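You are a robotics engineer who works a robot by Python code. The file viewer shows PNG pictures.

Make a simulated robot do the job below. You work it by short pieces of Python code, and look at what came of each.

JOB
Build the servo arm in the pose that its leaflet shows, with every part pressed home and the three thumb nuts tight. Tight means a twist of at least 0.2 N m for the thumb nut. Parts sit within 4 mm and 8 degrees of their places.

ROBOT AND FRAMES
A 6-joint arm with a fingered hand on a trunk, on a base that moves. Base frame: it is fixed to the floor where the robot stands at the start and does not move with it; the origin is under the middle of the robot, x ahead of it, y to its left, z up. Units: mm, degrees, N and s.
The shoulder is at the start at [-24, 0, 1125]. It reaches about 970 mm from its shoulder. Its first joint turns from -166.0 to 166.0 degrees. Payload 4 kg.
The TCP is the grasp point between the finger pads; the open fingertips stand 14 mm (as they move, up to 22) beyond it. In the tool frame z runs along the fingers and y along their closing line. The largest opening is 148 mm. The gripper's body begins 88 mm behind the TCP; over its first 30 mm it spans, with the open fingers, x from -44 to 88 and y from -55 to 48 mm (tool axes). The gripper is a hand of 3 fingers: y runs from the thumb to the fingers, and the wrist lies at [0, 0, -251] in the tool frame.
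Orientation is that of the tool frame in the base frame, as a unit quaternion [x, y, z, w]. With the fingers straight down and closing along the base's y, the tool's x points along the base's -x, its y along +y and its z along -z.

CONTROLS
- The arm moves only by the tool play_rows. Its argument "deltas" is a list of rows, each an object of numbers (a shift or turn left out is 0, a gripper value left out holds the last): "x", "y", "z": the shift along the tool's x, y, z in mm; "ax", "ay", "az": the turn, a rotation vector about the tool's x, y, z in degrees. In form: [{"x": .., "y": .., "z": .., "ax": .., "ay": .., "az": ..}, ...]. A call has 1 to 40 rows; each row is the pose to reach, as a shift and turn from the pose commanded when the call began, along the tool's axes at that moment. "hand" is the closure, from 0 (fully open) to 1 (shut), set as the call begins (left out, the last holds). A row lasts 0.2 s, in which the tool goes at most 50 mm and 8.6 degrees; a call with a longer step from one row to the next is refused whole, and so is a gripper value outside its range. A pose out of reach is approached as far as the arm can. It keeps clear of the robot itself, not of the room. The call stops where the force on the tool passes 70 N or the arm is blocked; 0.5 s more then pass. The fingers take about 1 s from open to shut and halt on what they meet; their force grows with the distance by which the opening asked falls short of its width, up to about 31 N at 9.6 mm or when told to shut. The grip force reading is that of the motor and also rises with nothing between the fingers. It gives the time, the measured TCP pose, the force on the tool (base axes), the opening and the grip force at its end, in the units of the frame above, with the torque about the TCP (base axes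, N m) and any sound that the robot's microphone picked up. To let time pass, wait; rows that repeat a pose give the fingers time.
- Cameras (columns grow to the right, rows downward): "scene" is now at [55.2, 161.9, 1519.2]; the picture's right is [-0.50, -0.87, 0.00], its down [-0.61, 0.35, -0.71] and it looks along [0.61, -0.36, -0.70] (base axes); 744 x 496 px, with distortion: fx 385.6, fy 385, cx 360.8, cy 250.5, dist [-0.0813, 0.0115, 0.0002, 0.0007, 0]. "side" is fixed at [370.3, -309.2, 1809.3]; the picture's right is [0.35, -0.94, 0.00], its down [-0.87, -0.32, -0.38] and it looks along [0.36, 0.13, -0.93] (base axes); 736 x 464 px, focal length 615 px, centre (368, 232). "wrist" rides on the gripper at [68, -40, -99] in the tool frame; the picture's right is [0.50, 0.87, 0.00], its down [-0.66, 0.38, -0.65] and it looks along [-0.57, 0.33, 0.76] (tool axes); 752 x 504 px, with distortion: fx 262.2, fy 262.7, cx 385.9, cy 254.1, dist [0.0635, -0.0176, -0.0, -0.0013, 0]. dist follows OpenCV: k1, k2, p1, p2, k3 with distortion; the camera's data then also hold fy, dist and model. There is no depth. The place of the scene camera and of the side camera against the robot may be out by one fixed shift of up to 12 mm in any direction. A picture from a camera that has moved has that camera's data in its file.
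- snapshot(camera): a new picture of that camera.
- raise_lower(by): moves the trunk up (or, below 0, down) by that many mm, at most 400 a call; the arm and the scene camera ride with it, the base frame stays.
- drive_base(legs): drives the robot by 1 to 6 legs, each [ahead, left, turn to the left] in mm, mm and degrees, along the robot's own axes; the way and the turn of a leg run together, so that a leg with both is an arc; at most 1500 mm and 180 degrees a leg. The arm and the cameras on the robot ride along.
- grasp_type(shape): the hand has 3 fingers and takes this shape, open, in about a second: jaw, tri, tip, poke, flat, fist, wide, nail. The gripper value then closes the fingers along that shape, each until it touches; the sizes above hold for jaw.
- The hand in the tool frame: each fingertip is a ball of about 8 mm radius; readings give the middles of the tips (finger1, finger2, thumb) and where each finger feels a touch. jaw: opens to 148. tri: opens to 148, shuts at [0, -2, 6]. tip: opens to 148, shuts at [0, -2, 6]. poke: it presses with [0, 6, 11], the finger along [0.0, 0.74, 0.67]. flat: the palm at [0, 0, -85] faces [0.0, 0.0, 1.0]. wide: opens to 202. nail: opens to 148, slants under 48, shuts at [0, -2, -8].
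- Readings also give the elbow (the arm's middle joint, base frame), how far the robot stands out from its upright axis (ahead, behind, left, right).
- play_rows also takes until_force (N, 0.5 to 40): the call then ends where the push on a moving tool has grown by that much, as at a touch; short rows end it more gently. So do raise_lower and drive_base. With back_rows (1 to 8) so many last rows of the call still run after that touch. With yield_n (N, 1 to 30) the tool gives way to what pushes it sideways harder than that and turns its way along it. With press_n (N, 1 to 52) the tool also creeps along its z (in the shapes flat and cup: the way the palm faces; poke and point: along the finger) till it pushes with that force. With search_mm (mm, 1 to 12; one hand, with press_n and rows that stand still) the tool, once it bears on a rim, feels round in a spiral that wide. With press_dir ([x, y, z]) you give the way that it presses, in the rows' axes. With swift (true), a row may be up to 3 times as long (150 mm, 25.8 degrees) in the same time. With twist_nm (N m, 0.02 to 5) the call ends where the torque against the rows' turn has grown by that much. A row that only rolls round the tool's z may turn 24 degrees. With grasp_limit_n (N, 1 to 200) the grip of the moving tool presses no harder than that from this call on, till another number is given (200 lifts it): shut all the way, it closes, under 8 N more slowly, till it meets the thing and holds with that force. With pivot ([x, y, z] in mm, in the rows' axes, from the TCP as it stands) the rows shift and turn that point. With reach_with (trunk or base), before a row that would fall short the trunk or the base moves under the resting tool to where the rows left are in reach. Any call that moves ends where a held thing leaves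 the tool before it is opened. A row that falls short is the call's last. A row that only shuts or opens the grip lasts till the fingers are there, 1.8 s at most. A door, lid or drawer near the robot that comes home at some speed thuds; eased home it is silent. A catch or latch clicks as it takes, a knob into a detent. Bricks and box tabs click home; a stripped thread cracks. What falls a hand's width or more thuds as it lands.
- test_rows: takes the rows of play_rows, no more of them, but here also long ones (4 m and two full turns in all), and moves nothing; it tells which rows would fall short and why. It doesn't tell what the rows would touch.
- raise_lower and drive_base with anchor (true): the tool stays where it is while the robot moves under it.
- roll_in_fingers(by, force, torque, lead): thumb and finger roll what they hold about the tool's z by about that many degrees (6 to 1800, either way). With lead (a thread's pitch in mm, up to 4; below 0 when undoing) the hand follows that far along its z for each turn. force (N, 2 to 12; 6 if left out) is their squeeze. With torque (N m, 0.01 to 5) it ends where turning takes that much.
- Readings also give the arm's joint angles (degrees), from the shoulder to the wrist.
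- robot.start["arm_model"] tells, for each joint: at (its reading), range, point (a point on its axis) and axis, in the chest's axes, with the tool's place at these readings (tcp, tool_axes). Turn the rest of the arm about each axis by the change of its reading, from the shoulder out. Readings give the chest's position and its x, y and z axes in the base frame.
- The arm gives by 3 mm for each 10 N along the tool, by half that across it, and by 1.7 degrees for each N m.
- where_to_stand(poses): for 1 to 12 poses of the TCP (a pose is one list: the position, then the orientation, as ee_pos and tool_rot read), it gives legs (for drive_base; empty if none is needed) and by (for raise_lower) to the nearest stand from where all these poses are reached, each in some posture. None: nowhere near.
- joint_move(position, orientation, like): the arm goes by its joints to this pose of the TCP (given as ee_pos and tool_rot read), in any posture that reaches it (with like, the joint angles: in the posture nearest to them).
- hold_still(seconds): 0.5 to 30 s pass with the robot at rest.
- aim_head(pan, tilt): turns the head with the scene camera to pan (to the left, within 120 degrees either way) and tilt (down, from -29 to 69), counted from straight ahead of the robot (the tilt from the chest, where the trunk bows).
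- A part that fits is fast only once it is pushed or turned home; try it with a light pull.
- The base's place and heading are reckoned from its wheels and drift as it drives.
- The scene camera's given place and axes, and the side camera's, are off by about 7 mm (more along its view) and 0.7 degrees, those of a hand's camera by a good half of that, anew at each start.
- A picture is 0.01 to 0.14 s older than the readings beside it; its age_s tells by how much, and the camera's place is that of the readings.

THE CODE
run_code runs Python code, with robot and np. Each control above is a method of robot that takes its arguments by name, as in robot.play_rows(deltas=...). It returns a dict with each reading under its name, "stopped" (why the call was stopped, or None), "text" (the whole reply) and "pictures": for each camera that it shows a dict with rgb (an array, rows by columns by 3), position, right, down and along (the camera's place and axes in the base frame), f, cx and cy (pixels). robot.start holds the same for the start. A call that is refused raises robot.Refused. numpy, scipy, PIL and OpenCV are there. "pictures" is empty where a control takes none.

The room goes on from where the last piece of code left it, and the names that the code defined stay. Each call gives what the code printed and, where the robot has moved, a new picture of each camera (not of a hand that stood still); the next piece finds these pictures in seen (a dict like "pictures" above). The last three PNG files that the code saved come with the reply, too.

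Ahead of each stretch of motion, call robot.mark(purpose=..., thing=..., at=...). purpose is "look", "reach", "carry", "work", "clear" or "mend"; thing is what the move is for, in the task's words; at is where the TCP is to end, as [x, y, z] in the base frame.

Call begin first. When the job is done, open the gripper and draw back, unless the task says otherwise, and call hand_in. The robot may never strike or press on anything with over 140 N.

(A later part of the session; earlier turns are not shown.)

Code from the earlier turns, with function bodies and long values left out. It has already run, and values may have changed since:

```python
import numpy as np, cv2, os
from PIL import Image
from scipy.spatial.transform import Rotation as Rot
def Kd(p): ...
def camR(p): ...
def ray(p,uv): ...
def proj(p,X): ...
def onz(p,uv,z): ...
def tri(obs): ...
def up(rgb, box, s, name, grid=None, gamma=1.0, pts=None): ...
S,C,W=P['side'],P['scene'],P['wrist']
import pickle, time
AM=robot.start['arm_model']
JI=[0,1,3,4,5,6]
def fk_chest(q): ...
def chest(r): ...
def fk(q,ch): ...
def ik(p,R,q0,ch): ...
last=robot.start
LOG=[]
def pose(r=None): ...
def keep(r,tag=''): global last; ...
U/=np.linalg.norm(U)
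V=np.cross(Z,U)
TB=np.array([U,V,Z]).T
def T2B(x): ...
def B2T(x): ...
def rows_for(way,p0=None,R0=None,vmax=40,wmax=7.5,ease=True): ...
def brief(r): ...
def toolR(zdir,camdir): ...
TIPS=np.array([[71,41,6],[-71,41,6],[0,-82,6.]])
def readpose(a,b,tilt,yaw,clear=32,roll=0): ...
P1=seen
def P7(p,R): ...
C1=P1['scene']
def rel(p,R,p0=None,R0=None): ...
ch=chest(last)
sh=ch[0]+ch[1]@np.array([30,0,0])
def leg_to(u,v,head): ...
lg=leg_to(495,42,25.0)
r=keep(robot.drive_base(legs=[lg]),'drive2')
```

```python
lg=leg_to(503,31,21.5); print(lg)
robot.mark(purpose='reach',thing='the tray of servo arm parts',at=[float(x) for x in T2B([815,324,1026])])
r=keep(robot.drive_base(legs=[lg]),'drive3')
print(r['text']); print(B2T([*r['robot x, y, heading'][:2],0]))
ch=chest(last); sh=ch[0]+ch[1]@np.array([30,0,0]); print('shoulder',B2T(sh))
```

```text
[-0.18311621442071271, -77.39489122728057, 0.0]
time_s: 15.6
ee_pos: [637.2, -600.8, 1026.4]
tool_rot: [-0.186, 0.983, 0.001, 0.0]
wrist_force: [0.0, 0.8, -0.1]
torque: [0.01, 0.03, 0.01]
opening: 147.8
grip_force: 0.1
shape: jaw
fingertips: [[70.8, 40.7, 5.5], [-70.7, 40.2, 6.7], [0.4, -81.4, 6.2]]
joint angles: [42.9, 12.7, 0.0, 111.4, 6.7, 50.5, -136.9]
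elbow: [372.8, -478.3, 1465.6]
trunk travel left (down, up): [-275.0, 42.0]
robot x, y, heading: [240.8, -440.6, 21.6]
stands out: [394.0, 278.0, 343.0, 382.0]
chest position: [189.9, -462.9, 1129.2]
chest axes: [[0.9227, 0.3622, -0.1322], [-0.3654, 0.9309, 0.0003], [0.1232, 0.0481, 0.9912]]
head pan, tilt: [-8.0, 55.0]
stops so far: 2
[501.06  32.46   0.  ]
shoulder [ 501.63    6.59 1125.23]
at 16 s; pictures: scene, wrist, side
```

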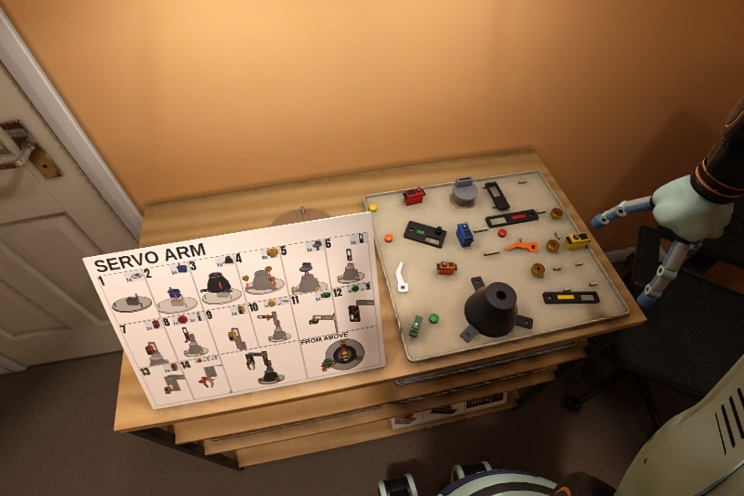

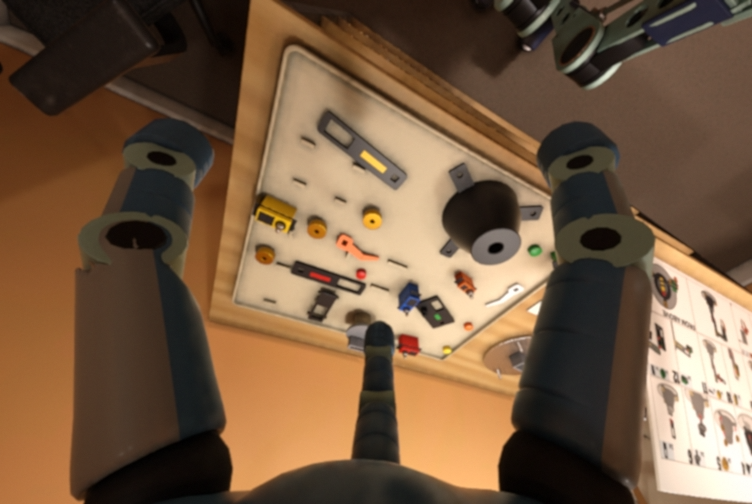

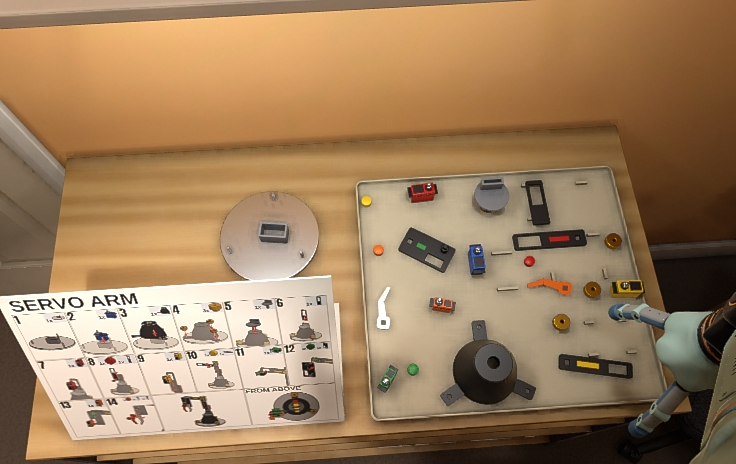

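```python
P3=dict(seen); LOG[-1]['pictures']=P3
C3,W3=P3['scene'],P3['wrist']
for k,o in {'gcap':[(C3,(434.5,317.7)),(W3,(535,251))],'rcap':[(C3,(502,232)),(W3,(361,273.5))],'conetop':[(C3,(500.5,293.5)),(W3,(495,248))],'ocap':[(C3,(388.5,237.7)),(W3,(468.5,326.5))]}.items():
    X,rr=tri(o); print(k,X,B2T(X),rr)
print(B2T(onz(C3,(369,211.5),1067)),B2T(onz(C3,(385.5,367),808)),B2T(onz(C3,(154,408.5),808)),B2T(onz(C3,(82.5,257),1067)))
q=last['joint angles']
for a,b in [(340,70),(210,70),(80,80),(80,180),(210,180),(340,180)]:
  for tilt,yaw,roll in [(55,0,0),(55,0,90),(55,0,45),(50,-15,90)]:
    p,R,s=readpose(a,b,tilt,yaw,roll=roll)
    best=[]
    for q0 in ([-60,30,0,130,70,-50,-60],[-60,30,0,130,-100,50,120],[-60,30,0,130,100,50,-120],[-60,30,0,130,-70,-50,60]):
        q1,e=ik(p,R,q0,ch)
        if e<1 and not any(np.allclose(q1,b_,atol=2) for b_ in best): best.append(q1.round(0))
    print(a,b,tilt,yaw,roll,'s',s,'wrist',B2T(p-251*R[:,2]).round(),best,'lowtip',(p+TIPS@R.T)[:,2].min().round())
```

```text
gcap [ 572.51 -304.46  804.51] [517.55 390.64 804.51] [array([-0.1, -0.5]), array([ 0.4, -0.6])]
rcap [ 827.54 -432.45  797.74] [741.19 567.88 797.74] [array([-0. ,  0.3]), array([-0.2,  0.4])]
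conetop [ 613.44 -413.53  872.29] [633.71 381.74 872.29] [array([0.1, 0.6]), array([-0.5,  0.8])]
ocap [ 750.17 -177.16  800.65] [477.08 605.43 800.65] [array([ 0. , -0.8]), array([ 0.5, -0.8])]
[ 396.41  465.06 1067.  ] [398.69 311.62 808.  ] [-18.7  315.04 808.  ] [ -21.29  466.24 1067.  ]
340 70 55 0 0 s 160.0 wrist [ 298.   97. 1046.] [] lowtip 841.0
340 70 55 0 90 s 154.0 wrist [ 327.   84. 1018.] [] lowtip 804.0
340 70 55 0 45 s 160.0 wrist [ 307.   85. 1030.] [] lowtip 835.0
340 70 50 -15 90 s 174.0 wrist [ 264.   95. 1058.] [] lowtip 830.0
210 70 55 0 0 s 160.0 wrist [ 168.   96. 1046.] [array([ -77.,   39.,    0.,  134.,   78.,  -61., -159.]), array([ -77.,   39.,    0.,  134., -102.,   61.,   21.])] lowtip 841.0
210 70 55 0 90 s 154.0 wrist [ 197.   84. 1018.] [array([-77.,  43.,   0., 138.,  73., -63., 120.])] lowtip 804.0
210 70 55 0 45 s 160.0 wrist [ 177.   85. 1030.] [array([ -78.,   41.,    0.,  135., -103.,   62.,  -20.])] lowtip 835.0
210 70 50 -15 90 s 174.0 wrist [ 134.   95. 1058.] [array([-79.,  39.,   0., 128.,  98., -58.,  98.]), array([-79.,  39.,   0., 128., -82.,  58., -82.])] lowtip 830.0
80 80 55 0 0 s 160.0 wrist [  38.  101. 1055.] [array([-81.,  45.,   0., 109., -88.,  60.,   1.])] lowtip 850.0
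80 80 55 0 90 s 154.0 wrist [  67.   88. 1027.] [array([-81.,  47.,   0., 115.,  88., -60.,  99.])] lowtip 812.0
80 80 55 0 45 s 160.0 wrist [  47.   89. 1038.] [array([-82.,  47.,   0., 111., -89.,  60., -40.])] lowtip 844.0
80 80 50 -15 90 s 174.0 wrist [   4.   99. 1066.] [array([-82.,  47.,   0., 103., 110., -64.,  80.]), array([ -82.,   47.,    0.,  103.,  -70.,   64., -100.])] lowtip 839.0
80 180 55 0 0 s 160.0 wrist [  38.  151. 1142.] [array([-77.,  35.,   0., 108., -85.,  59., -13.])] lowtip 936.0
80 180 55 0 90 s 154.0 wrist [  67.  138. 1113.] [array([-77.,  36.,   0., 114.,  91., -58.,  85.])] lowtip 899.0
80 180 55 0 45 s 160.0 wrist [  46.  139. 1125.] [array([-77.,  36.,   0., 110., -87.,  59., -54.])] lowtip 930.0
80 180 50 -15 90 s 174.0 wrist [   3.  150. 1153.] [array([-78.,  38.,   0., 101., 112., -65.,  67.]), array([ -78.,   38.,    0.,  101.,  -68.,   65., -113.])] lowtip 926.0
210 180 55 0 0 s 160.0 wrist [ 168.  152. 1142.] [array([-70.,  23.,   0., 132., -98.,  56.,   1.])] lowtip 936.0
210 180 55 0 90 s 154.0 wrist [ 197.  139. 1113.] [array([-70.,  25.,   0., 138.,  76., -57., 101.])] lowtip 899.0
210 180 55 0 45 s 160.0 wrist [ 176.  140. 1125.] [array([ -71.,   25.,    0.,  134., -100.,   57.,  -39.])] lowtip 930.0
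210 180 50 -15 90 s 174.0 wrist [ 133.  150. 1153.] [array([-73.,  25.,   0., 126., 102., -59.,  79.]), array([ -73.,   25.,    0.,  126.,  -78.,   59., -101.])] lowtip 926.0
340 180 55 0 0 s 160.0 wrist [ 298.  152. 1142.] [] lowtip 936.0
340 180 55 0 90 s 154.0 wrist [ 327.  139. 1113.] [] lowtip 899.0
340 180 55 0 45 s 160.0 wrist [ 306.  140. 1125.] [] lowtip 930.0
340 180 50 -15 90 s 174.0 wrist [ 263.  151. 1153.] [array([-63.,  13.,   0., 147.,  87., -54.,  90.]), array([-63.,  13.,   0., 147., -93.,  54., -90.])] lowtip 926.0
at 16 s; pictures: none, as the robot has not moved
```

```python
from scipy.optimize import minimize
# hand camera in the tool frame
p_,R_=pose(robot.start); RC0=R_.T@camR(W); TC0=R_.T@(W['position']-p_); print(TC0,RC0.T)
def wcam(p,R,RC=None,TC=None):
    RC=RC0 if RC is None else RC; TC=TC0 if TC is None else TC
    M=R@RC; return dict(position=p+R@TC,right=M[:,0],down=M[:,1],along=M[:,2],f=W['f'],fy=W['fy'],cx=W['cx'],cy=W['cy'],dist=W['dist'])
BLp=T2B([-19,313,803]); eu=U.copy(); ev=T2B([0,0.5,0.866]); en=np.cross(eu,ev)
mask=np.zeros((504,752),np.uint8)
cv2.fillPoly(mask,[np.array([(20,10),(732,10),(732,110),(560,110),(535,150),(535,260),(505,420),(405,420),(400,315),(355,315),(350,420),(230,420),(200,260),(218,150),(190,110),(20,110)])],1)
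DT=cv2.distanceTransform(mask,cv2.DIST_L2,3)-cv2.distanceTransform(1-mask,cv2.DIST_L2,3)
def fastproj(c,X):
    Xc=(X-c['position'])@np.array([c['right'],c['down'],c['along']]).T
    n=Xc[:,:2]/np.maximum(Xc[:,2:],20); r2=np.minimum((n**2).sum(1,keepdims=True),3.5)
    return n*(1+.0635*r2-.0176*r2**2)*262.4+[385.9,254.1]
def viewcost(x,cells,ret=False):
    q=np.zeros(7);q[JI]=x
    p,R,pts=fk(q,ch); c=wcam(p,R)
    X=np.array([BLp+a*eu+b*ev for a,b in cells])
    uv=fastproj(c,X); J=np.stack([fastproj(c,X+eu)-uv,fastproj(c,X+ev)-uv],2)
    mag=np.linalg.svd(J)[1][:,1]
    Xe=np.concatenate([X+d for d in (22*eu,-22*eu,25*ev,-25*ev)]); ue=fastproj(c,Xe)
    uc=np.clip(ue,[0,0],[751,503]); dt=DT[uc[:,1].astype(int),uc[:,0].astype(int)]-np.abs(ue-uc).sum(1)
    tp=np.r_[p+TIPS@R.T,[c['position']]]
    cl=min(((tp-BLp)@en).min()-8,tp[:,2].min()-8-803)
    pen=np.maximum(0,-dt).sum()*0.02+max(0,33-cl)*0.1+max(0,q[3]-142)*.1+max(0,25-q[5])*.05+max(0,abs(q[4])-100)*.05+max(0,abs(q[6])-165)*.1+max(0,q[5]-105)*.1+max(0,-78-q[0])*.05
    if ret: return p,R,q,mag,cl,pen
    return -mag.min()*.5-mag.mean()*.5+pen
views={'A':[(343,50),(310,133),(377,133)],'B':[(210,55),(177,133),(243,133)],'C':[(43,50),(110,50),(43,133),(110,133)],'D':[(310,215),(377,215)]}
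rng=np.random.default_rng(0); VS={}
for k,cells in views.items():
    res=[]
    for t in range(7):
        x0=np.array([-50,20,130,-50,50,0])+rng.normal(size=6)*[12,8,6,20,12,0]; x0[5]=[-150,-100,-50,0,50,100,150][t]
        s=minimize(viewcost,x0,args=(cells,),method='Powell',options=dict(maxfev=900,xtol=0.05,ftol=1e-3)); res.append((s.fun,s.x))
    VS[k]=res
    for f,x in sorted(res,key=lambda a:a[0])[:4]:
        p,R,q,mag,cl,pen=viewcost(x,cells,True); print(k,round(f,2),q.round(0),mag,round(cl),round(pen,2),B2T(p).round(),B2T(R[:,2]))
```

```text
[  68.4   -38.4  -100.76] [[ 0.5   0.87  0.  ]
 [-0.65  0.38 -0.65]
 [-0.57  0.33  0.76]]
A -1.33 [-57.   9.   0. 131. -48.  36.  -9.] [1.28 1.33 1.57] 34 0.0 [245. 316. 986.] [ 0.08  0.35 -0.93]
A -1.3 [-67.  11.   0. 139. -70.  45.  14.] [1.32 1.25 1.47] 61 0.0 [257. 299. 988.] [ 0.15  0.57 -0.81]
A -1.11 [-57.  18.   0. 130. -31.  40.  -2.] [1.05 1.23 1.23] 33 0.0 [270. 256. 925.] [ 0.25  0.1  -0.96]
A -0.89 [ -69.   19.    0.  137.  -78.   41. -105.] [0.68 1.46 1.16] 53 0.0 [219. 290. 943.] [ 0.09  0.56 -0.82]
B -1.48 [-76.  26.   0. 133. -95.  52.  28.] [1.56 1.38 1.8 ] 61 0.0 [153. 303. 958.] [-0.03  0.75 -0.66]
B -1.21 [-73.  13.   0. 140. -99.  41.  97.] [1.42 1.17 1.19] 79 0.0 [164. 289. 995.] [-0.18  0.67 -0.72]
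B -1.13 [-59.  11.   0. 123. -34.  34.  24.] [1.13 1.13 1.14] 33 0.0 [ 170.  311. 1003.] [-0.05  0.28 -0.96]
B -1.04 [ -71.   16.    0.  135.  -73.   41. -116.] [0.8  1.53 1.52] 77 0.0 [202. 282. 968.] [ 0.05  0.55 -0.83]
C -1.08 [-78.  32.   0. 109. -56.  47. -52.] [0.88 1.14 1.3  1.8 ] 59 0.0 [ 54. 266. 947.] [ 0.05  0.5  -0.86]
C -0.83 [-74.  17.   0. 127. -91.  40.   3.] [0.71 1.03 0.81 1.23] 70 0.0 [  85.  313. 1028.] [-0.23  0.67 -0.7 ]
C -0.68 [ -75.    7.    0.  131.  -64.   38. -136.] [0.57 0.61 0.93 1.04] 111 0.0 [ 141.  263. 1037.] [-0.15  0.52 -0.84]
C -0.58 [-83.  21.   0. 127. -48.  49.  50.] [0.86 0.86 0.83 0.82] 108 0.26 [165. 190. 957.] [ 0.18  0.42 -0.89]
D -1.6 [-62.  11.   0. 122. -53.  44.   5.] [1.54 1.79] 33 0.0 [ 190.  352. 1038.] [ 0.07  0.5  -0.87]
D -1.51 [-63.  14.   0. 145. -99.  72.  73.] [1.8 1.8] 33 0.29 [ 321.  383. 1063.] [ 0.26  0.9  -0.36]
D -1.43 [ -50.   -5.    0.  135.  -42.   42. -160.] [1.52 1.4 ] 66 0.0 [ 318.  329. 1053.] [ 0.11  0.38 -0.92]
D -1.08 [-75. -15.   0. 142. -42.  61. -76.] [1.04 1.2 ] 170 0.0 [ 320.  217. 1089.] [ 0.17  0.44 -0.88]
at 16 s; pictures: none, as the robot has not moved
```

```python
_AX=[np.array(a,float)/max(np.linalg.norm(a),1e-9) for a in AM['axis']]; _PT=[np.array(a,float) for a in AM['point']]
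_KX=[np.array([[0,-a[2],a[1]],[a[2],0,-a[0]],[-a[1],a[0],0]]) for a in _AX]; _K2=[k@k for k in _KX]; _I=np.eye(3)
_TA=np.array(AM['tool_axes']).T; u_,s_,v_=np.linalg.svd(_TA); _TA=u_@v_; _TP=np.array(AM['tcp'])
def fk_chest(q):
    R=_I;t=np.zeros(3);pts=[]
    for i in range(7):
        pts.append(R@_PT[i]+t)
        if i==2: continue
        a=np.radians(q[i]-AM['at'][i]); M=_I+np.sin(a)*_KX[i]+(1-np.cos(a))*_K2[i]
        t=t+R@(_PT[i]-M@_PT[i]); R=R@M
    return R@_TP+t,R@_TA,np.array(pts)
def cem(f,m,s,it=35,n=70):
    m=np.array(m,float);Cv=np.diag(np.array(s,float)**2);best=(1e9,m)
    for i in range(it):
        X=rng.multivariate_normal(m,Cv,n); y=np.array([f(x) for x in X]); o=np.argsort(y)[:n//5]
        if y[o[0]]<best[0]: best=(y[o[0]],X[o[0]])
        D=X[o]-m; Cv=0.5*Cv+0.5*D.T@D/len(o); m=X[o].mean(0)
    return best
t0=time.time()
for k,cells in views.items():
    res=[]
    for j6 in (-120,-50,20,90):
        res.append(cem(lambda x:viewcost(x,cells),[-68,22,128,-75,50,j6],[8,8,8,18,10,25]))
    VS[k]=res
    for f,x in res:
        p,R,q,mag,cl,pen=viewcost(x,cells,True); print(k,round(f,2),q.round(0),mag,round(cl),round(pen,2),B2T(p).round(),B2T(R[:,2]))
print(time.time()-t0)
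```

```text
A -1.7 [-64.  21.   0. 140. -86.  38.  18.] [1.64 1.61 2.12] 34 0.0 [252. 297. 917.] [ 0.11  0.53 -0.84]
A -1.73 [-60.  17.   0. 142. -88.  32.  17.] [1.64 1.64 2.2 ] 34 0.0 [255. 303. 925.] [ 0.04  0.49 -0.87]
A -1.73 [-61.  19.   0. 142. -90.  35.  17.] [1.63 1.63 2.21] 34 0.0 [259. 300. 918.] [ 0.07  0.51 -0.86]
A -1.69 [-71.  37.   0. 138. -85.  81.  54.] [2.36 1.53 1.62] 33 0.0 [314. 337. 978.] [ 0.44  0.85 -0.27]
B -1.43 [-78.  40.   0. 133. -86.  68. -81.] [1.17 2.05 1.84] 34 0.0 [235. 297. 916.] [ 0.27  0.83 -0.49]
B -1.77 [-70.  29.   0. 121. -72.  39.   7.] [1.74 1.65 2.26] 33 0.0 [123. 305. 921.] [ 0.03  0.53 -0.85]
B -1.76 [-72.  30.   0. 122. -76.  41.  11.] [1.78 1.64 2.25] 33 0.0 [123. 304. 916.] [ 0.03  0.56 -0.83]
B -1.73 [-73.  32.   0. 123. -81.  44.  18.] [1.83 1.59 2.19] 33 0.0 [125. 303. 911.] [ 0.04  0.62 -0.78]
C -1.48 [-74.  31.   0. 117. -99.  37.  92.] [1.69 1.88 1.37 1.43] 35 0.0 [ 15. 316. 957.] [-0.28  0.64 -0.71]
C -1.44 [-77.  37.   0. 112. -74.  59.  74.] [1.86 1.78 1.32 1.32] 34 0.0 [ 94. 317. 942.] [ 0.17  0.72 -0.67]
C -1.42 [-78.  41.   0. 105. -74.  52.   8.] [1.29 1.81 1.29 1.8 ] 33 0.0 [ 34. 310. 918.] [ 0.05  0.68 -0.73]
C -1.49 [-75.  34.   0. 115. -98.  41.  92.] [1.76 1.92 1.36 1.4 ] 33 0.0 [ 11. 318. 950.] [-0.25  0.68 -0.69]
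D -1.93 [ -58.    8.    0.  142.  -71.   54. -119.] [2.03 1.9 ] 33 0.0 [ 357.  332. 1009.] [ 0.38  0.57 -0.73]
D -1.82 [-68.  28.   0. 141. -86.  68. -48.] [1.82 1.84] 33 0.0 [318. 335. 968.] [ 0.39  0.78 -0.49]
D -1.93 [-52.   1.   0. 142. -90.  54.  65.] [2.07 1.89] 34 0.0 [ 357.  401. 1076.] [ 0.26  0.77 -0.58]
D -1.93 [-53.   2.   0. 142. -90.  54.  66.] [2.07 1.89] 33 0.0 [ 355.  401. 1075.] [ 0.27  0.77 -0.58]
14.151868343353271
at 16 s; pictures: none, as the robot has not moved
```

```python
FD=np.array([[0.866,0.5,0],[-0.866,0.5,0],[0,-1,0.]])
def hand_spheres(rt=82):
    S_=[]
    for d in FD:
        kn=35+ (rt)*0.45
        chain=[(32,-98,14),((32+kn)/2,-72,13),(kn,-46,14),((kn+rt)/2+2,-20,12),(rt,6,9)]
        for r_,z_,s_ in chain: S_.append(np.r_[d*r_+[0,0,z_],s_])
    S_+=[[0,0,-112,48],[0,0,-160,42],[0,0,-200,45],[0,0,-251,58],[72,-42,-106,22],[50,-29,-125,18]]
    return np.array(S_,float)
def body_spheres(q,rt=82):
    p,R,pts=fk(q,ch); H=hand_spheres(rt)
    X=np.c_[p+H[:,:3]@R.T,H[:,3]]
    fa=[np.r_[pts[4]+(pts[5]-pts[4])*t,58] for t in (0,.25,.5,.75)]+[np.r_[pts[3],75]]+[np.r_[pts[1]+(pts[3]-pts[1])*t,75] for t in (.33,.66)]
    return np.r_[X,fa]
def d_box(X,c,ax,h):
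    d=np.abs((X[:,:3]-c)@ax)-h
    return np.linalg.norm(np.maximum(d,0),axis=1)+np.minimum(d.max(1),0)-X[:,3]
OBS={}
def set_leaflet():
    OBS['leaflet']=(BLp+210*eu+152*ev,np.array([eu,ev,en]).T,np.array([212,153,3.]))
set_leaflet()
OBS['table']=(T2B([440,560,780]),TB,np.array([520,275,20.]))
OBS['wall']=(T2B([440,935,1000]),TB,np.array([2000,100,1000.]))
OBS['cone']=(T2B([634,380,838]),TB,np.array([45,45,40.]))
def clear_q(q,rt=82,skip=()):
    X=body_spheres(q,rt); return {k:(d_box(X,*o).min(),int(d_box(X,*o).argmin())) for k,o in OBS.items() if k not in skip}
def check_path(ab,rt=82,q=None,show=True,skip=()):
    q=np.array(last['joint angles'] if q is None else q,float); out={}; emax=0; dq=0; qs=[]
    for i,(p,R) in enumerate(ab):
        q1,e=ik(p,R,q,ch); dq=max(dq,np.abs(q1-q).max()); q=q1; emax=max(emax,e); qs.append(q)
        for k,(d,j) in clear_q(q,rt,skip).items():
            if k not in out or d<out[k][0]: out[k]=(round(d),j,i)
    if show: print('rows',len(ab),'ikerr',round(emax,1),'maxdq',round(dq,1),'qend',q.round(0),out)
    return qs,emax,out
def q7(x):
    q=np.zeros(7);q[JI]=x;return q
def jway(qs,n=12):
    out=[]
    for a,b in zip(qs[:-1],qs[1:]):
        for t in np.linspace(0,1,n+1)[1:]:
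            p,R,_=fk(a+(b-a)*t,ch); out.append((p,R))
    return out
qA=q7([-61,19,142,-88,35,17]); q0=np.array(last['joint angles'])
qM=q7([5,10,118,-8,46,-80])
for a,b in ((q0,qM),(qM,qA)):
    for t in np.linspace(0,1,6):
        q=a+(b-a)*t;p,R,_=fk(q,ch);print(B2T(p).round(),B2T(R[:,2]),B2T(R@[.866,-.5,0]),{k:round(v[0]) for k,v in clear_q(q).items()})
```

```text
[ 812.  324. 1026.] [-0.  0. -1.] [ 0.45 -0.9  -0.  ] {'leaflet': 365, 'table': 211, 'wall': 429, 'cone': 163}
[ 771.  351. 1019.] [ 0.01 -0.03 -1.  ] [ 0.41 -0.91  0.03] {'leaflet': 323, 'table': 202, 'wall': 400, 'cone': 136}
[ 727.  373. 1013.] [ 0.03 -0.04 -1.  ] [ 0.38 -0.92  0.05] {'leaflet': 281, 'table': 194, 'wall': 376, 'cone': 119}
[ 682.  390. 1008.] [ 0.06 -0.05 -1.  ] [ 0.35 -0.93  0.07] {'leaflet': 234, 'table': 188, 'wall': 358, 'cone': 116}
[ 636.  403. 1004.] [ 0.08 -0.05 -1.  ] [ 0.32 -0.94  0.07] {'leaflet': 183, 'table': 183, 'wall': 344, 'cone': 110}
[ 589.  411. 1001.] [ 0.11 -0.04 -0.99] [ 0.29 -0.95  0.07] {'leaflet': 134, 'table': 181, 'wall': 336, 'cone': 118}
[ 589.  411. 1001.] [ 0.11 -0.04 -0.99] [ 0.29 -0.95  0.07] {'leaflet': 134, 'table': 181, 'wall': 336, 'cone': 118}
[538. 399. 975.] [ 0.27 -0.03 -0.96] [ 0.38 -0.91  0.14] {'leaflet': 73, 'table': 149, 'wall': 351, 'cone': 104}
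[483. 391. 957.] [ 0.38  0.08 -0.92] [ 0.5  -0.86  0.13] {'leaflet': 14, 'table': 122, 'wall': 364, 'cone': 99}
[417. 380. 943.] [ 0.39  0.25 -0.89] [ 0.64 -0.76  0.06] {'leaflet': -10, 'table': 98, 'wall': 382, 'cone': 126}
[342. 353. 930.] [ 0.28  0.42 -0.86] [ 0.79 -0.61 -0.04] {'leaflet': -10, 'table': 79, 'wall': 421, 'cone': 183}
[267. 301. 918.] [ 0.09  0.51 -0.86] [ 0.9  -0.42 -0.15] {'leaflet': 27, 'table': 79, 'wall': 486, 'cone': 253}
at 16 s; pictures: none, as the robot has not moved
```

```python
from scipy.interpolate import CubicSpline
from scipy.spatial.transform import RotationSpline
def smooth_way(way,n=10,p0=None,R0=None):
    """round the corners of a way (Chaikin), keeping its ends"""
    if p0 is None: p0,R0=pose()
    pts=[(p0,R0)]+[(np.array(p,float),R) for p,R in way]
    def mix(a,b,t): return (a[0]+(b[0]-a[0])*t, a[1]@Rot.from_rotvec(t*Rot.from_matrix(a[1].T@b[1]).as_rotvec()).as_matrix())
    out=[]
    for i in range(1,len(pts)-1):
        a,b,c=pts[i-1],pts[i],pts[i+1]
        la,lc=np.linalg.norm(b[0]-a[0]),np.linalg.norm(c[0]-b[0])
        s=mix(b,a,min(.45,n*4/max(la,1e-6))); e=mix(b,c,min(.45,n*4/max(lc,1e-6)))
        for t in np.linspace(0,1,6): out.append(mix(mix(s,b,t),mix(b,e,t),t))
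    out.append(pts[-1]); return out
def plan(way,rt=82,vmax=42,wmax=7.5,rnd=10,skip=(),show=True):
    w=smooth_way(way,rnd) if len(way)>1 and rnd else way
    rows,ab=rows_for(w,vmax=vmax,wmax=wmax)
    qs,e,out=check_path(ab,rt,skip=skip,show=show)
    return rows,ab,e,out
def go(way,tag='',rt=82,vmax=42,wmax=7.5,rnd=10,skip=(),minclear=4,**kw):
    global ch
    ch=chest(last)
    rows,ab,e,out=plan(way,rt,vmax,wmax,rnd,skip)
    assert e<1.0,'ik'; assert all(v[0]>=minclear for v in out.values()),'clearance'
    r=keep(robot.play_rows(deltas=rows,**kw),tag); brief(r)
    p,R=pose(r); print('   err',B2T(p-ab[-1][0]),np.degrees(Rot.from_matrix(R@ab[-1][1].T).as_rotvec()))
    return r
pA,RA,_=fk(qA,ch); pA=pA-T2B([0,4,0])
R1=toolR([0,0,-1],T2B([.7,-.7,0]))
R2=toolR(T2B([0.03,.2,-1]),T2B([.85,-.5,0]))
wayA=[(T2B([560,290,1000]),R1),(T2B([400,280,945]),R2),(pA,RA)]
rows,ab,e,out=plan(wayA)
print(robot.test_rows(deltas=rows)['text'])
```

```text
rows 15 ikerr 13.3 maxdq 31.5 qend [-62.  19.   0. 142. -88.  35.  18.] {'leaflet': (31, 9, 14), 'table': (82, 4, 14), 'wall': (432, 8, 0), 'cone': (92, 14, 8)}
would fall short: row 9, 10, 11, 12, 13, 14, 15 (row 9: joint 3 at its end (1 is at the shoulder); short by 21.0 mm and 2.0 degrees; another posture of the arm reaches the last pose; with reach_with the robot looks for a place from which the rows are in reach)
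fingertips at the last pose, as now bent (base frame): [[323.0, -151.0, 870.0], [384.0, -34.0, 924.0], [446.0, -161.0, 941.0]]
at 16 s; pictures: scene, wrist, side
```

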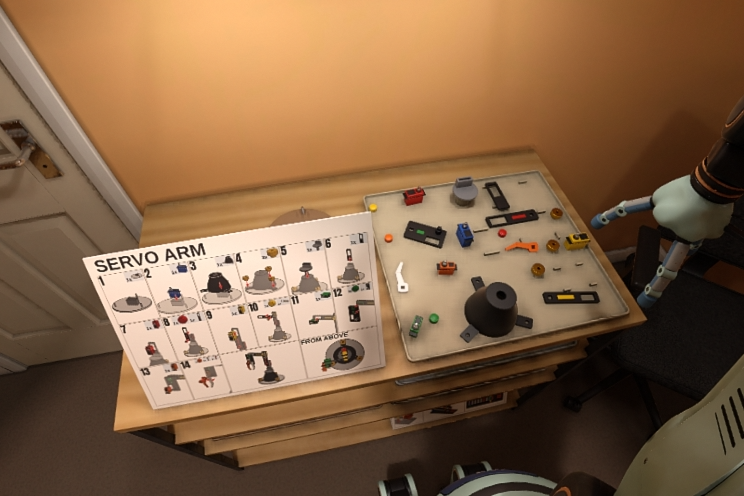

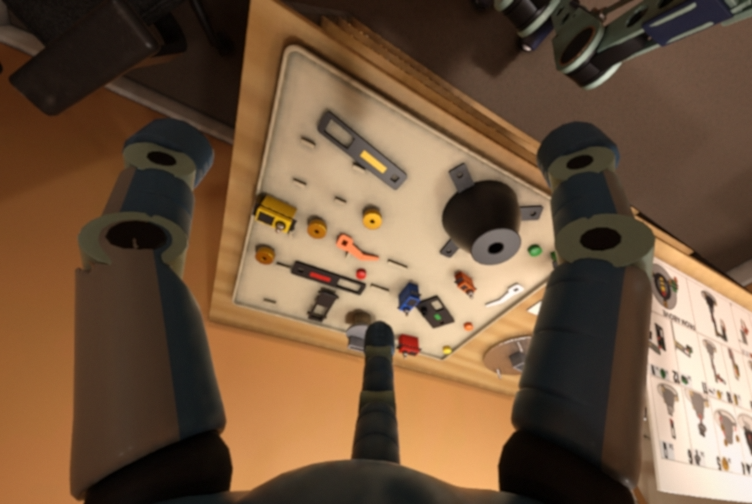

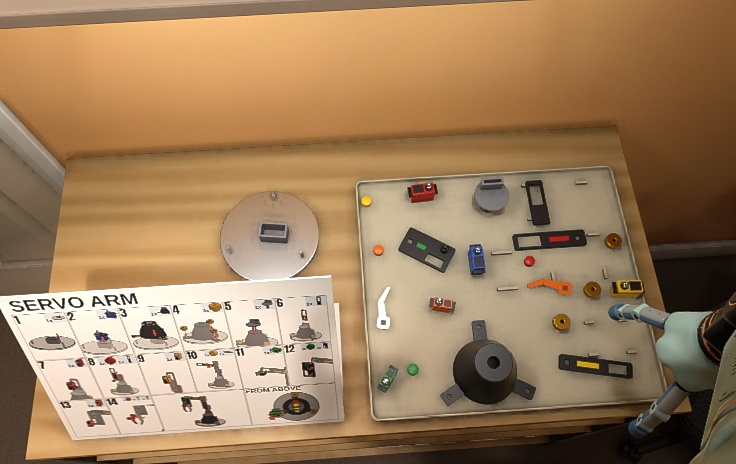

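```python
pD=pA+125*ev+T2B([-5,0,0])
wayD=[(T2B([580,350,1025]),R1),(T2B([420,325,1020]),toolR(T2B([0.06,.16,-1]),T2B([.85,-.5,0]))),(pD,RA)]
rows,ab,e,out=plan(wayD)
t=robot.test_rows(deltas=rows)['text'];print(t)
if t.startswith('every row') and out['leaflet'][0]>20:
    robot.mark(purpose='look',thing='the leaflet',at=[float(x) for x in pD])
    r=go(wayD,'D'); print(r['text'])
    up(r['pictures']['wrist']['rgb'],(150,0,620,400),3,'a.png')
```

```text
rows 15 ikerr 0.0 maxdq 17.3 qend [-55.   5.   0. 132. -60.  39. -23.] {'leaflet': (31, 9, 14), 'table': (171, 4, 14), 'wall': (419, 8, 4), 'cone': (132, 14, 5)}
every row is in reach
fingertips at the last pose, as now bent (base frame): [[377.0, -119.0, 979.0], [439.0, -3.0, 1032.0], [500.0, -130.0, 1049.0]]
rows 15 ikerr 0.0 maxdq 17.3 qend [-55.   5.   0. 132. -60.  39. -23.] {'leaflet': (31, 9, 14), 'table': (171, 4, 14), 'wall': (419, 8, 4), 'cone': (132, 14, 5)}
t 19.0 stop: None | pos [ 434.7  -84.6 1024.7] T [ 260.08  358.44 1024.7 ] F [0.4, 1.5, -0.5] M [0.0, 0.0, -0.02] open 147.8 grip 0.1 q [-55.6, 5.8, 0.0, 131.3, -60.0, 39.3, -23.1]
   err [-1.5  -0.97 -1.57] [-0.26  0.22 -0.16]
time_s: 19.0
ee_pos: [434.7, -84.6, 1024.7]
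tool_rot: [-0.464, 0.845, -0.067, 0.257]
wrist_force: [0.4, 1.5, -0.5]
torque: [0.0, 0.0, -0.02]
opening: 147.8
grip_force: 0.1
shape: jaw
fingertips: [[70.8, 40.7, 5.5], [-70.7, 40.2, 6.7], [0.4, -81.4, 6.2]]
joint angles: [-55.6, 5.8, 0.0, 131.3, -60.0, 39.3, -23.1]
elbow: [279.0, -362.5, 1485.5]
joints allow a turn about the tool's z of: [190.0, -150.0]
trunk travel left (down, up): [-275.0, 42.0]
robot x, y, heading: [240.9, -440.9, 21.6]
stands out: [368.0, 278.0, 349.0, 260.0]
chest position: [190.0, -462.9, 1129.2]
chest axes: [[0.9227, 0.3621, -0.1323], [-0.3653, 0.9309, 0.0001], [0.1232, 0.0483, 0.9912]]
head pan, tilt: [-8.0, 55.0]
stops so far: 2
Traceback (most recent call last):
  File "code18", line 9, in <module>
    up(r['pictures']['wrist']['rgb'],(150,0,620,400),3,'a.png')
       ~~~~~~~~~~~~~^^^^^^^^^
KeyError: 'wrist'
at 19 s; pictures: scene, wrist, side
```

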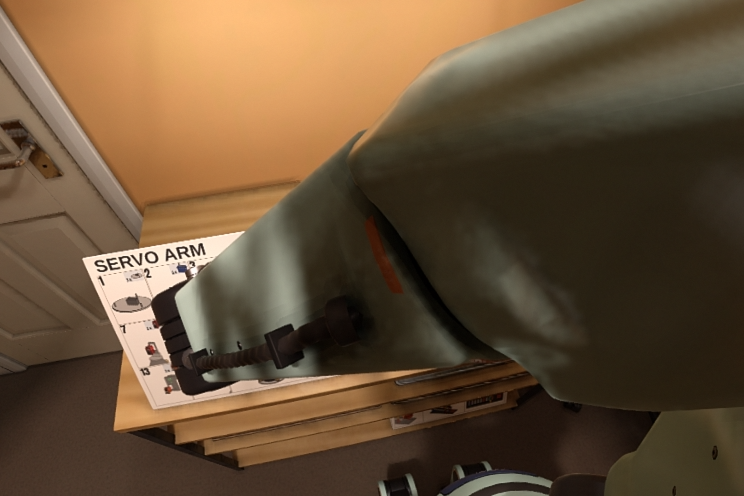

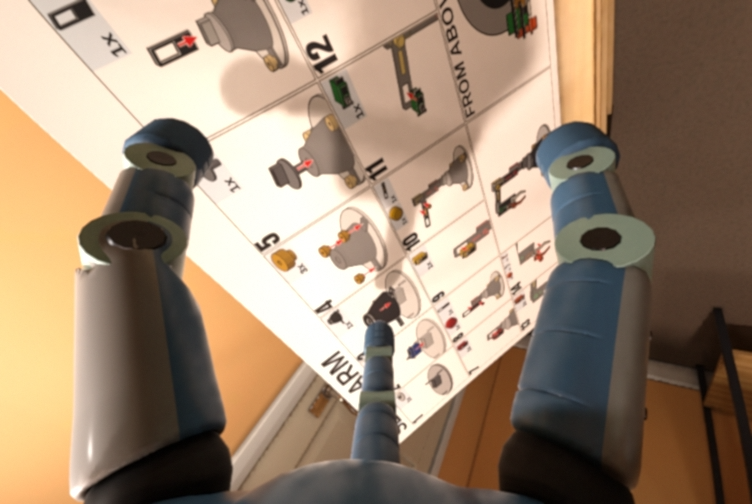

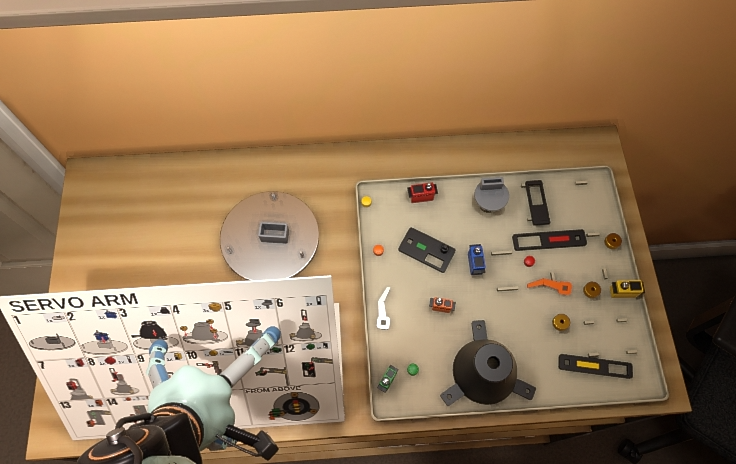

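```python
SN=[]
def snap(cam='wrist',tag=''):
    r=robot.snapshot(camera=cam); c=dict(r['pictures'][cam]); c['cam']=cam; c['tag']=tag or last.get('tag','')
    src=r if 'ee_pos' in r else last
    c['p'],c['R']=pose(src); c['tips']=src.get('fingertips'); c['id']=len(SN); SN.append(c); return c
def rect(c,a0,b0,a1,b1,s=5,org=None,e1=None,e2=None):
    org=BLp if org is None else org; e1=eu if e1 is None else e1; e2=ev if e2 is None else e2
    A,B=np.meshgrid(np.arange(a0,a1,1/s),np.arange(b1,b0,-1/s))
    X=org+A[...,None]*e1+B[...,None]*e2
    Xc=(X-c['position'])@camR(c); K,d=Kd(c)
    n=Xc[...,:2]/np.maximum(Xc[...,2:],1e-3); x,y=n[...,0],n[...,1]; r2=x*x+y*y; k=1+d[0]*r2+d[1]*r2**2
    u=(x*k+2*d[2]*x*y+d[3]*(r2+2*x*x))*K[0,0]+K[0,2]; v=(y*k+d[2]*(r2+2*y*y)+2*d[3]*x*y)*K[1,1]+K[1,2]
    u[(r2>4)|(Xc[...,2]<1)]=-100
    return cv2.remap(c['rgb'],u.astype(np.float32),v.astype(np.float32),cv2.INTER_CUBIC)
def sharp(im,s,a=1.0):
    f=im.astype(np.float32); return np.clip(f+a*(f-cv2.GaussianBlur(f,(0,0),s)),0,255).astype(np.uint8)
def save(im,n): Image.fromarray(im).save(n)
cD=snap(); sD=snap('side'); print({k:v for k,v in cD.items() if k!='rgb'})
pA2=pA+T2B([-8,0,0])-8*ev
robot.mark(purpose='look',thing='the leaflet',at=[float(x) for x in pA2])
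rows,ab,e,out=plan([(pA2,RA)]); t=robot.test_rows(deltas=rows)['text'];print(t)
if t.startswith('every'):
    go([(pA2,RA)],'A'); cA=snap(); sA=snap('side')
    save(sharp(rect(cA,260,0,420,180,7),4),'b.png')
save(sharp(rect(cD,200,90,420,270,6),4),'a.png')
```

```text
{'position': array([ 386.3, -174.3, 1098.9]), 'right': array([-0.87,  0.08, -0.49]), 'down': array([-0.32,  0.67,  0.67]), 'along': array([ 0.38,  0.74, -0.55]), 'f': 262.2, 'cx': 385.9, 'cy': 254.1, 'fy': 262.7, 'dist': array([ 0.06, -0.02, -0.  , -0.  ,  0.  ]), 'model': 'radial', 'age_s': 0.039, 'cam': 'wrist', 'tag': 'D', 'p': array([ 434.7,  -84.6, 1024.7]), 'R': array([[-0.44, -0.75,  0.5 ],
       [-0.82,  0.56,  0.13],
       [-0.37, -0.35, -0.86]]), 'tips': [[70.8, 40.7, 5.5], [-70.7, 40.2, 6.7], [0.4, -81.4, 6.2]], 'id': 0}
rows 5 ikerr 0.0 maxdq 11.3 qend [-63.  21.   0. 142. -88.  36.  19.] {'leaflet': (30, 9, 0), 'table': (79, 4, 4), 'wall': (438, 14, 0), 'cone': (259, 14, 4)}
would fall short: row 2, 3, 4, 5 (row 2: the arm would meet the robot's body; short by 35.0 mm and 0.0 degrees; another posture of the arm reaches the last pose; with reach_with the robot looks for a place from which the rows are in reach)
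fingertips at the last pose, as now bent (base frame): [[318.0, -145.0, 864.0], [379.0, -29.0, 918.0], [441.0, -156.0, 935.0]]
at 19 s; pictures: scene, wrist, side, a.png
```

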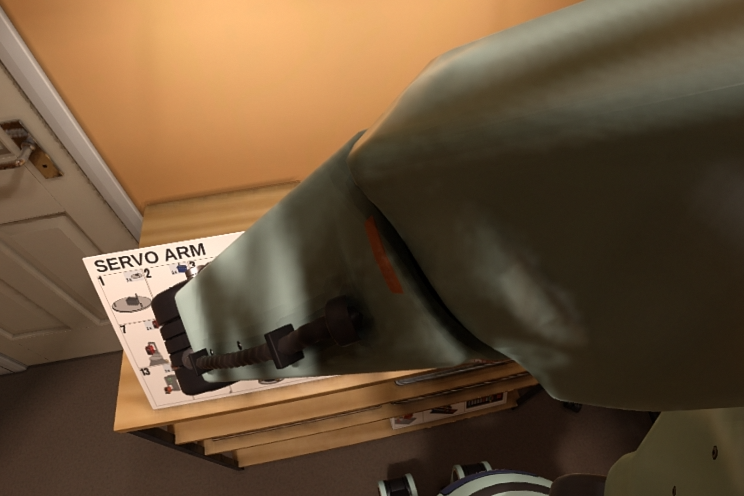

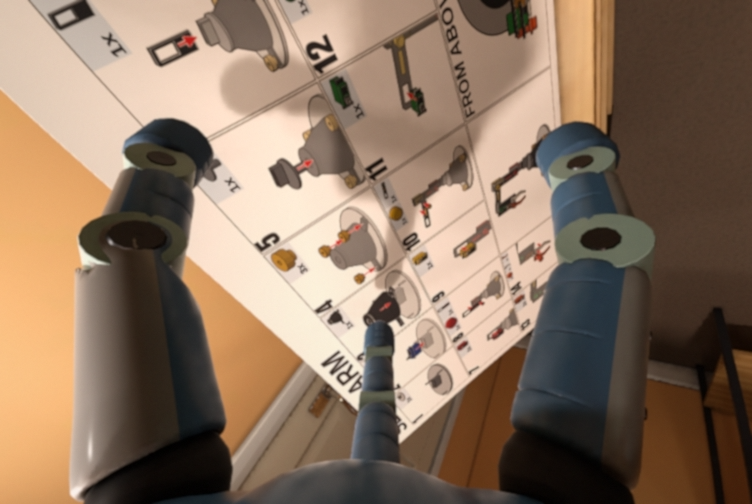

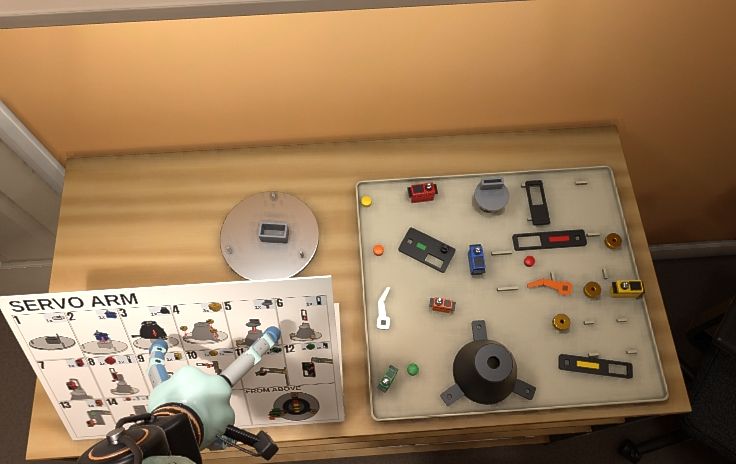

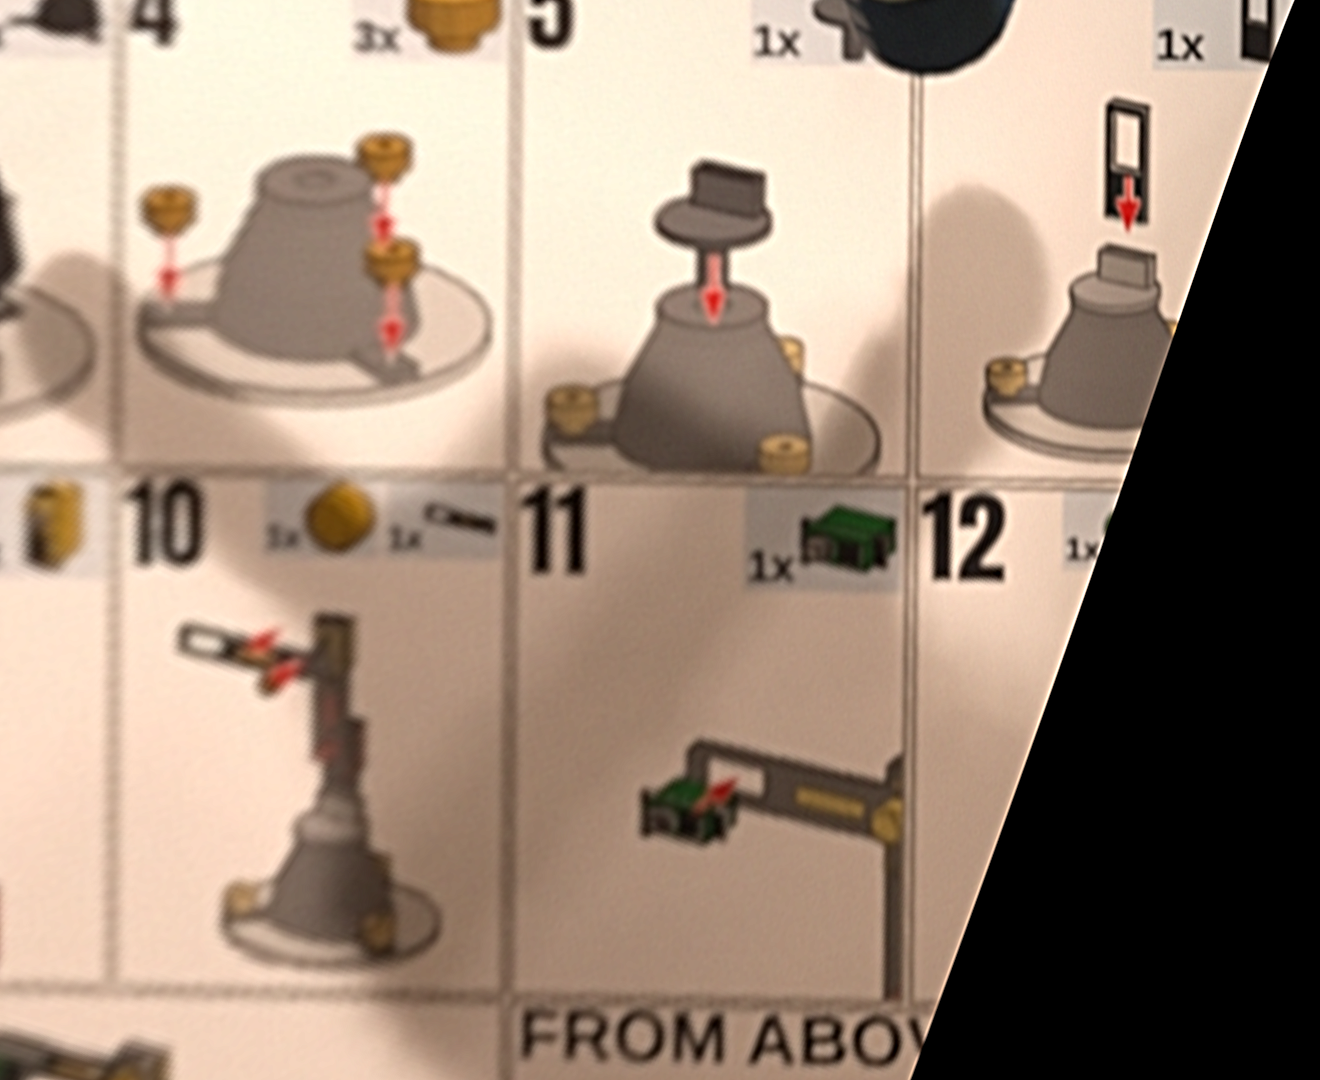

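```python
def try_q(qv,via=None):
    q0=np.array(last['joint angles'],float)
    w=jway([q0]+([q7(via)] if via is not None else [])+[q7(qv)],5)
    t=robot.test_rows(deltas=[rel(p,R) for p,R in w])['text'].split('\n')[0]
    return t
for q1 in (-55,-60,-65,-70,-78):
    o=[]
    for q2,q3 in ((10,140),(20,138),(30,125),(40,110),(50,100)):
        t=try_q([q1,q2,q3,-60,40,0],[-50,q2,q3,-60,40,0]); o.append('ok' if t.startswith('every') else t[17:75])
    print(q1,o)
print(last['time_s'])
```

```text
-55 ['ok', 'ok', 'ok', 'ok', 'ok']
-60 [" row 10 (row 10: the arm would meet the robot's body; shor", 'ok', 'ok', 'ok', 'ok']
-65 [" row 9, 10 (row 9: the arm would meet the robot's body; sh", 'ok', 'ok', 'ok', 'ok']
-70 [" row 8, 9, 10 (row 8: the arm would meet the robot's body;", 'ok', 'ok', 'ok', 'ok']
-78 [" row 7, 8, 9, 10 (row 7: the arm would meet the robot's bo", " row 10 (row 10: the arm would meet the robot's body; shor", 'ok', 'ok', 'ok']
19.0
at 19 s; pictures: scene, wrist, side
```

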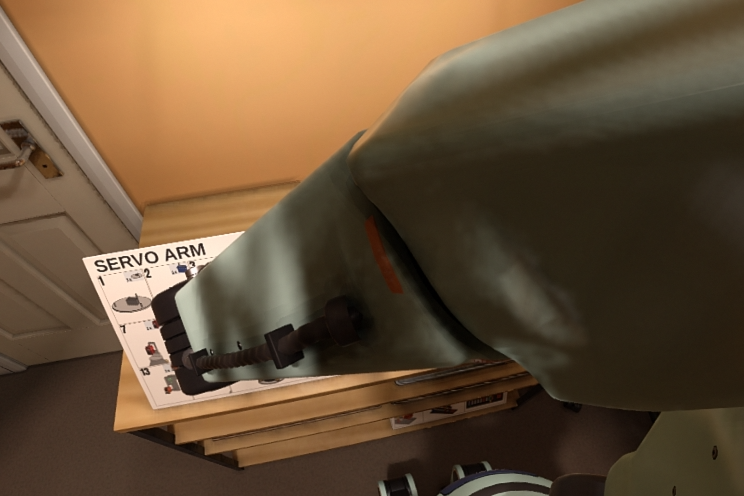

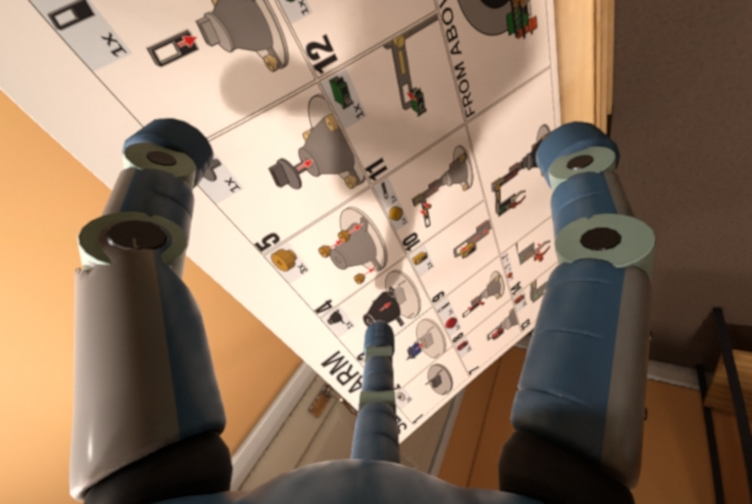

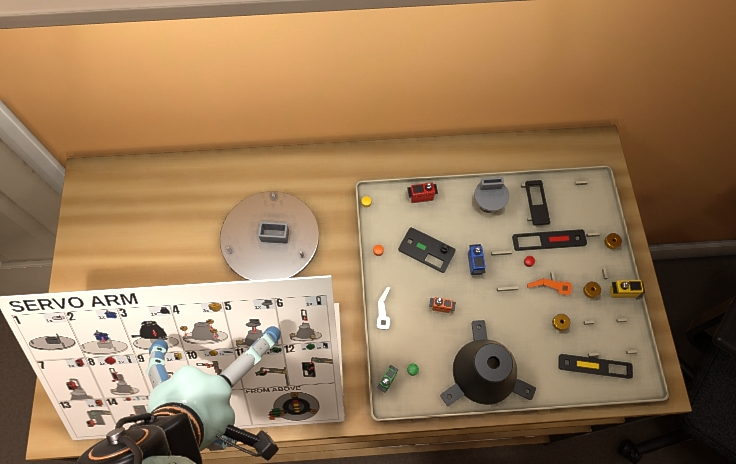

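```python
def safe_go(way,tag,mark=None,**kw):
    pk={k:kw[k] for k in ('rt','vmax','wmax','rnd','skip') if k in kw}
    rows,ab,e,out=plan(way,show=False,**pk); t=robot.test_rows(deltas=rows)['text']
    if not t.startswith('every'): print(t); raise RuntimeError('not in reach')
    if mark: robot.mark(purpose=mark[0],thing=mark[1],at=[float(x) for x in way[-1][0]])
    return go(way,tag,**kw)
q0=np.array(last['joint angles'],float)
qA=q7([-61,20,141,-86,34,16])
w=jway([q0,q7([-55,14,137,-72,36,-4]),qA],2)
safe_go(w,'A',('look','the leaflet'),minclear=18); cA=snap(); sA=snap('side')
save(sharp(rect(cA,260,0,420,180,7),4),'a.png')
```

```text
rows 5 ikerr 0.0 maxdq 11.3 qend [-61.  20.   0. 141. -86.  34.  16.] {'leaflet': (10, 9, 2), 'table': (78, 4, 4), 'wall': (433, 9, 0), 'cone': (247, 14, 2)}
Traceback (most recent call last):
  File "code21", line 11, in <module>
    safe_go(w,'A',('look','the leaflet'),minclear=18); cA=snap(); sA=snap('side')
    ~~~~~~~^^^^^^^^^^^^^^^^^^^^^^^^^^^^^^^^^^^^^^^^^^
  File "code21", line 7, in safe_go
    return go(way,tag,**kw)
  File "code17", line 25, in go
    assert e<1.0,'ik'; assert all(v[0]>=minclear for v in out.values()),'clearance'
                              ~~~^^^^^^^^^^^^^^^^^^^^^^^^^^^^^^^^^^^^^^
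AssertionError: clearance
at 19 s; pictures: scene, wrist, side
```

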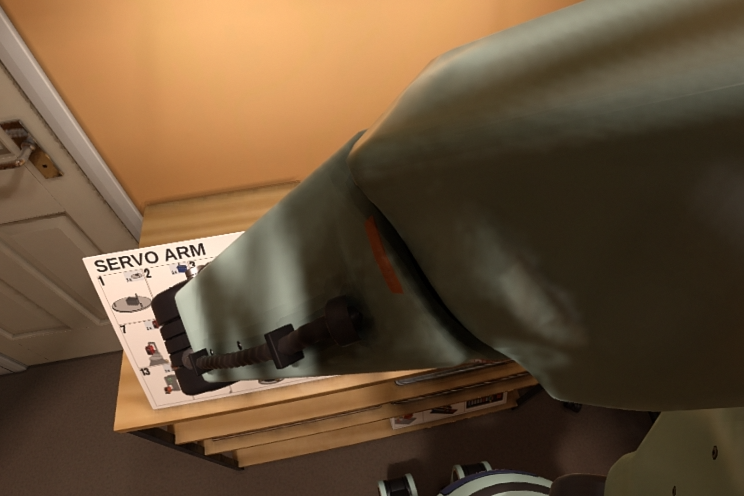

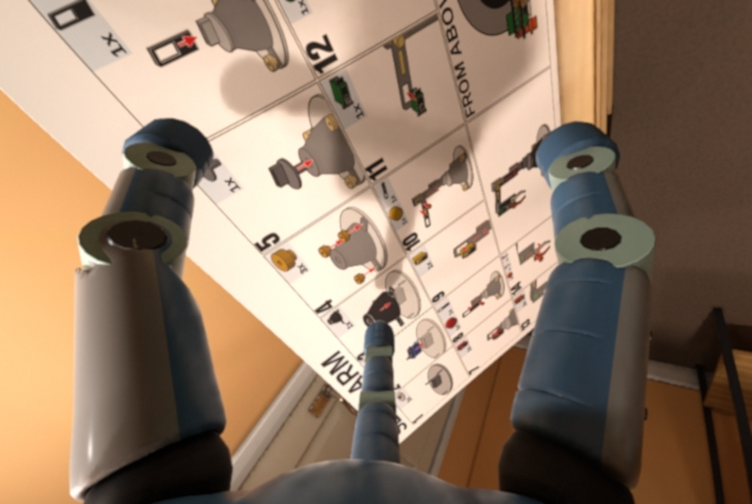

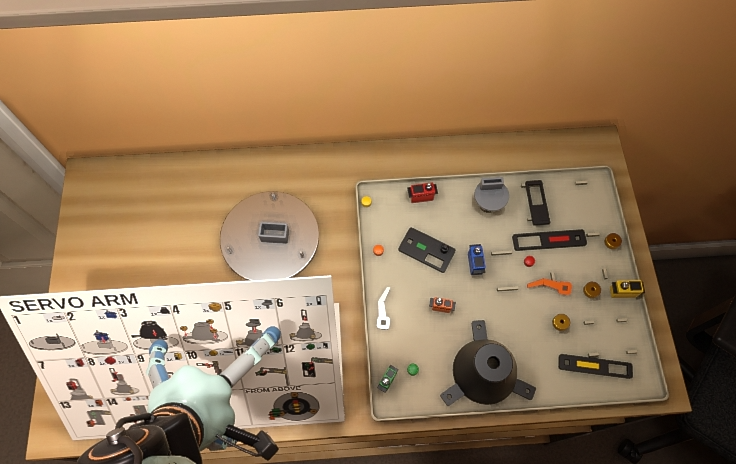

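```python
pA,RA2,_=fk(qA,ch); p0,R0=pose()
Rm=Rot.from_rotvec(-np.radians(6)*U).as_matrix()@RA
w=[((p0+pA)/2+T2B([2,-4,0]),Rm),(pA,RA2)]
safe_go(w,'A',('look','the leaflet'),minclear=18); cA=snap(); sA=snap('side')
save(sharp(rect(cA,260,0,420,180,7),4),'a.png')
```

```text
rows 5 ikerr 0.0 maxdq 17.2 qend [-61.  20.   0. 141. -86.  34.  16.] {'leaflet': (25, 9, 4), 'table': (78, 4, 4), 'wall': (437, 14, 0), 'cone': (255, 14, 4)}
t 20.4 stop: None | pos [ 382.  -113.1  911.5] T [263.69 298.64 911.5 ] F [0.1, 0.7, -0.9] M [-0.01, -0.04, -0.02] open 147.8 grip 0.0 q [-60.8, 20.0, 0.0, 141.2, -87.0, 33.8, 16.6]
   err [ 1.01  0.55 -0.1 ] [0.15 0.04 0.38]
at 20 s; pictures: scene, wrist, side, a.png
```

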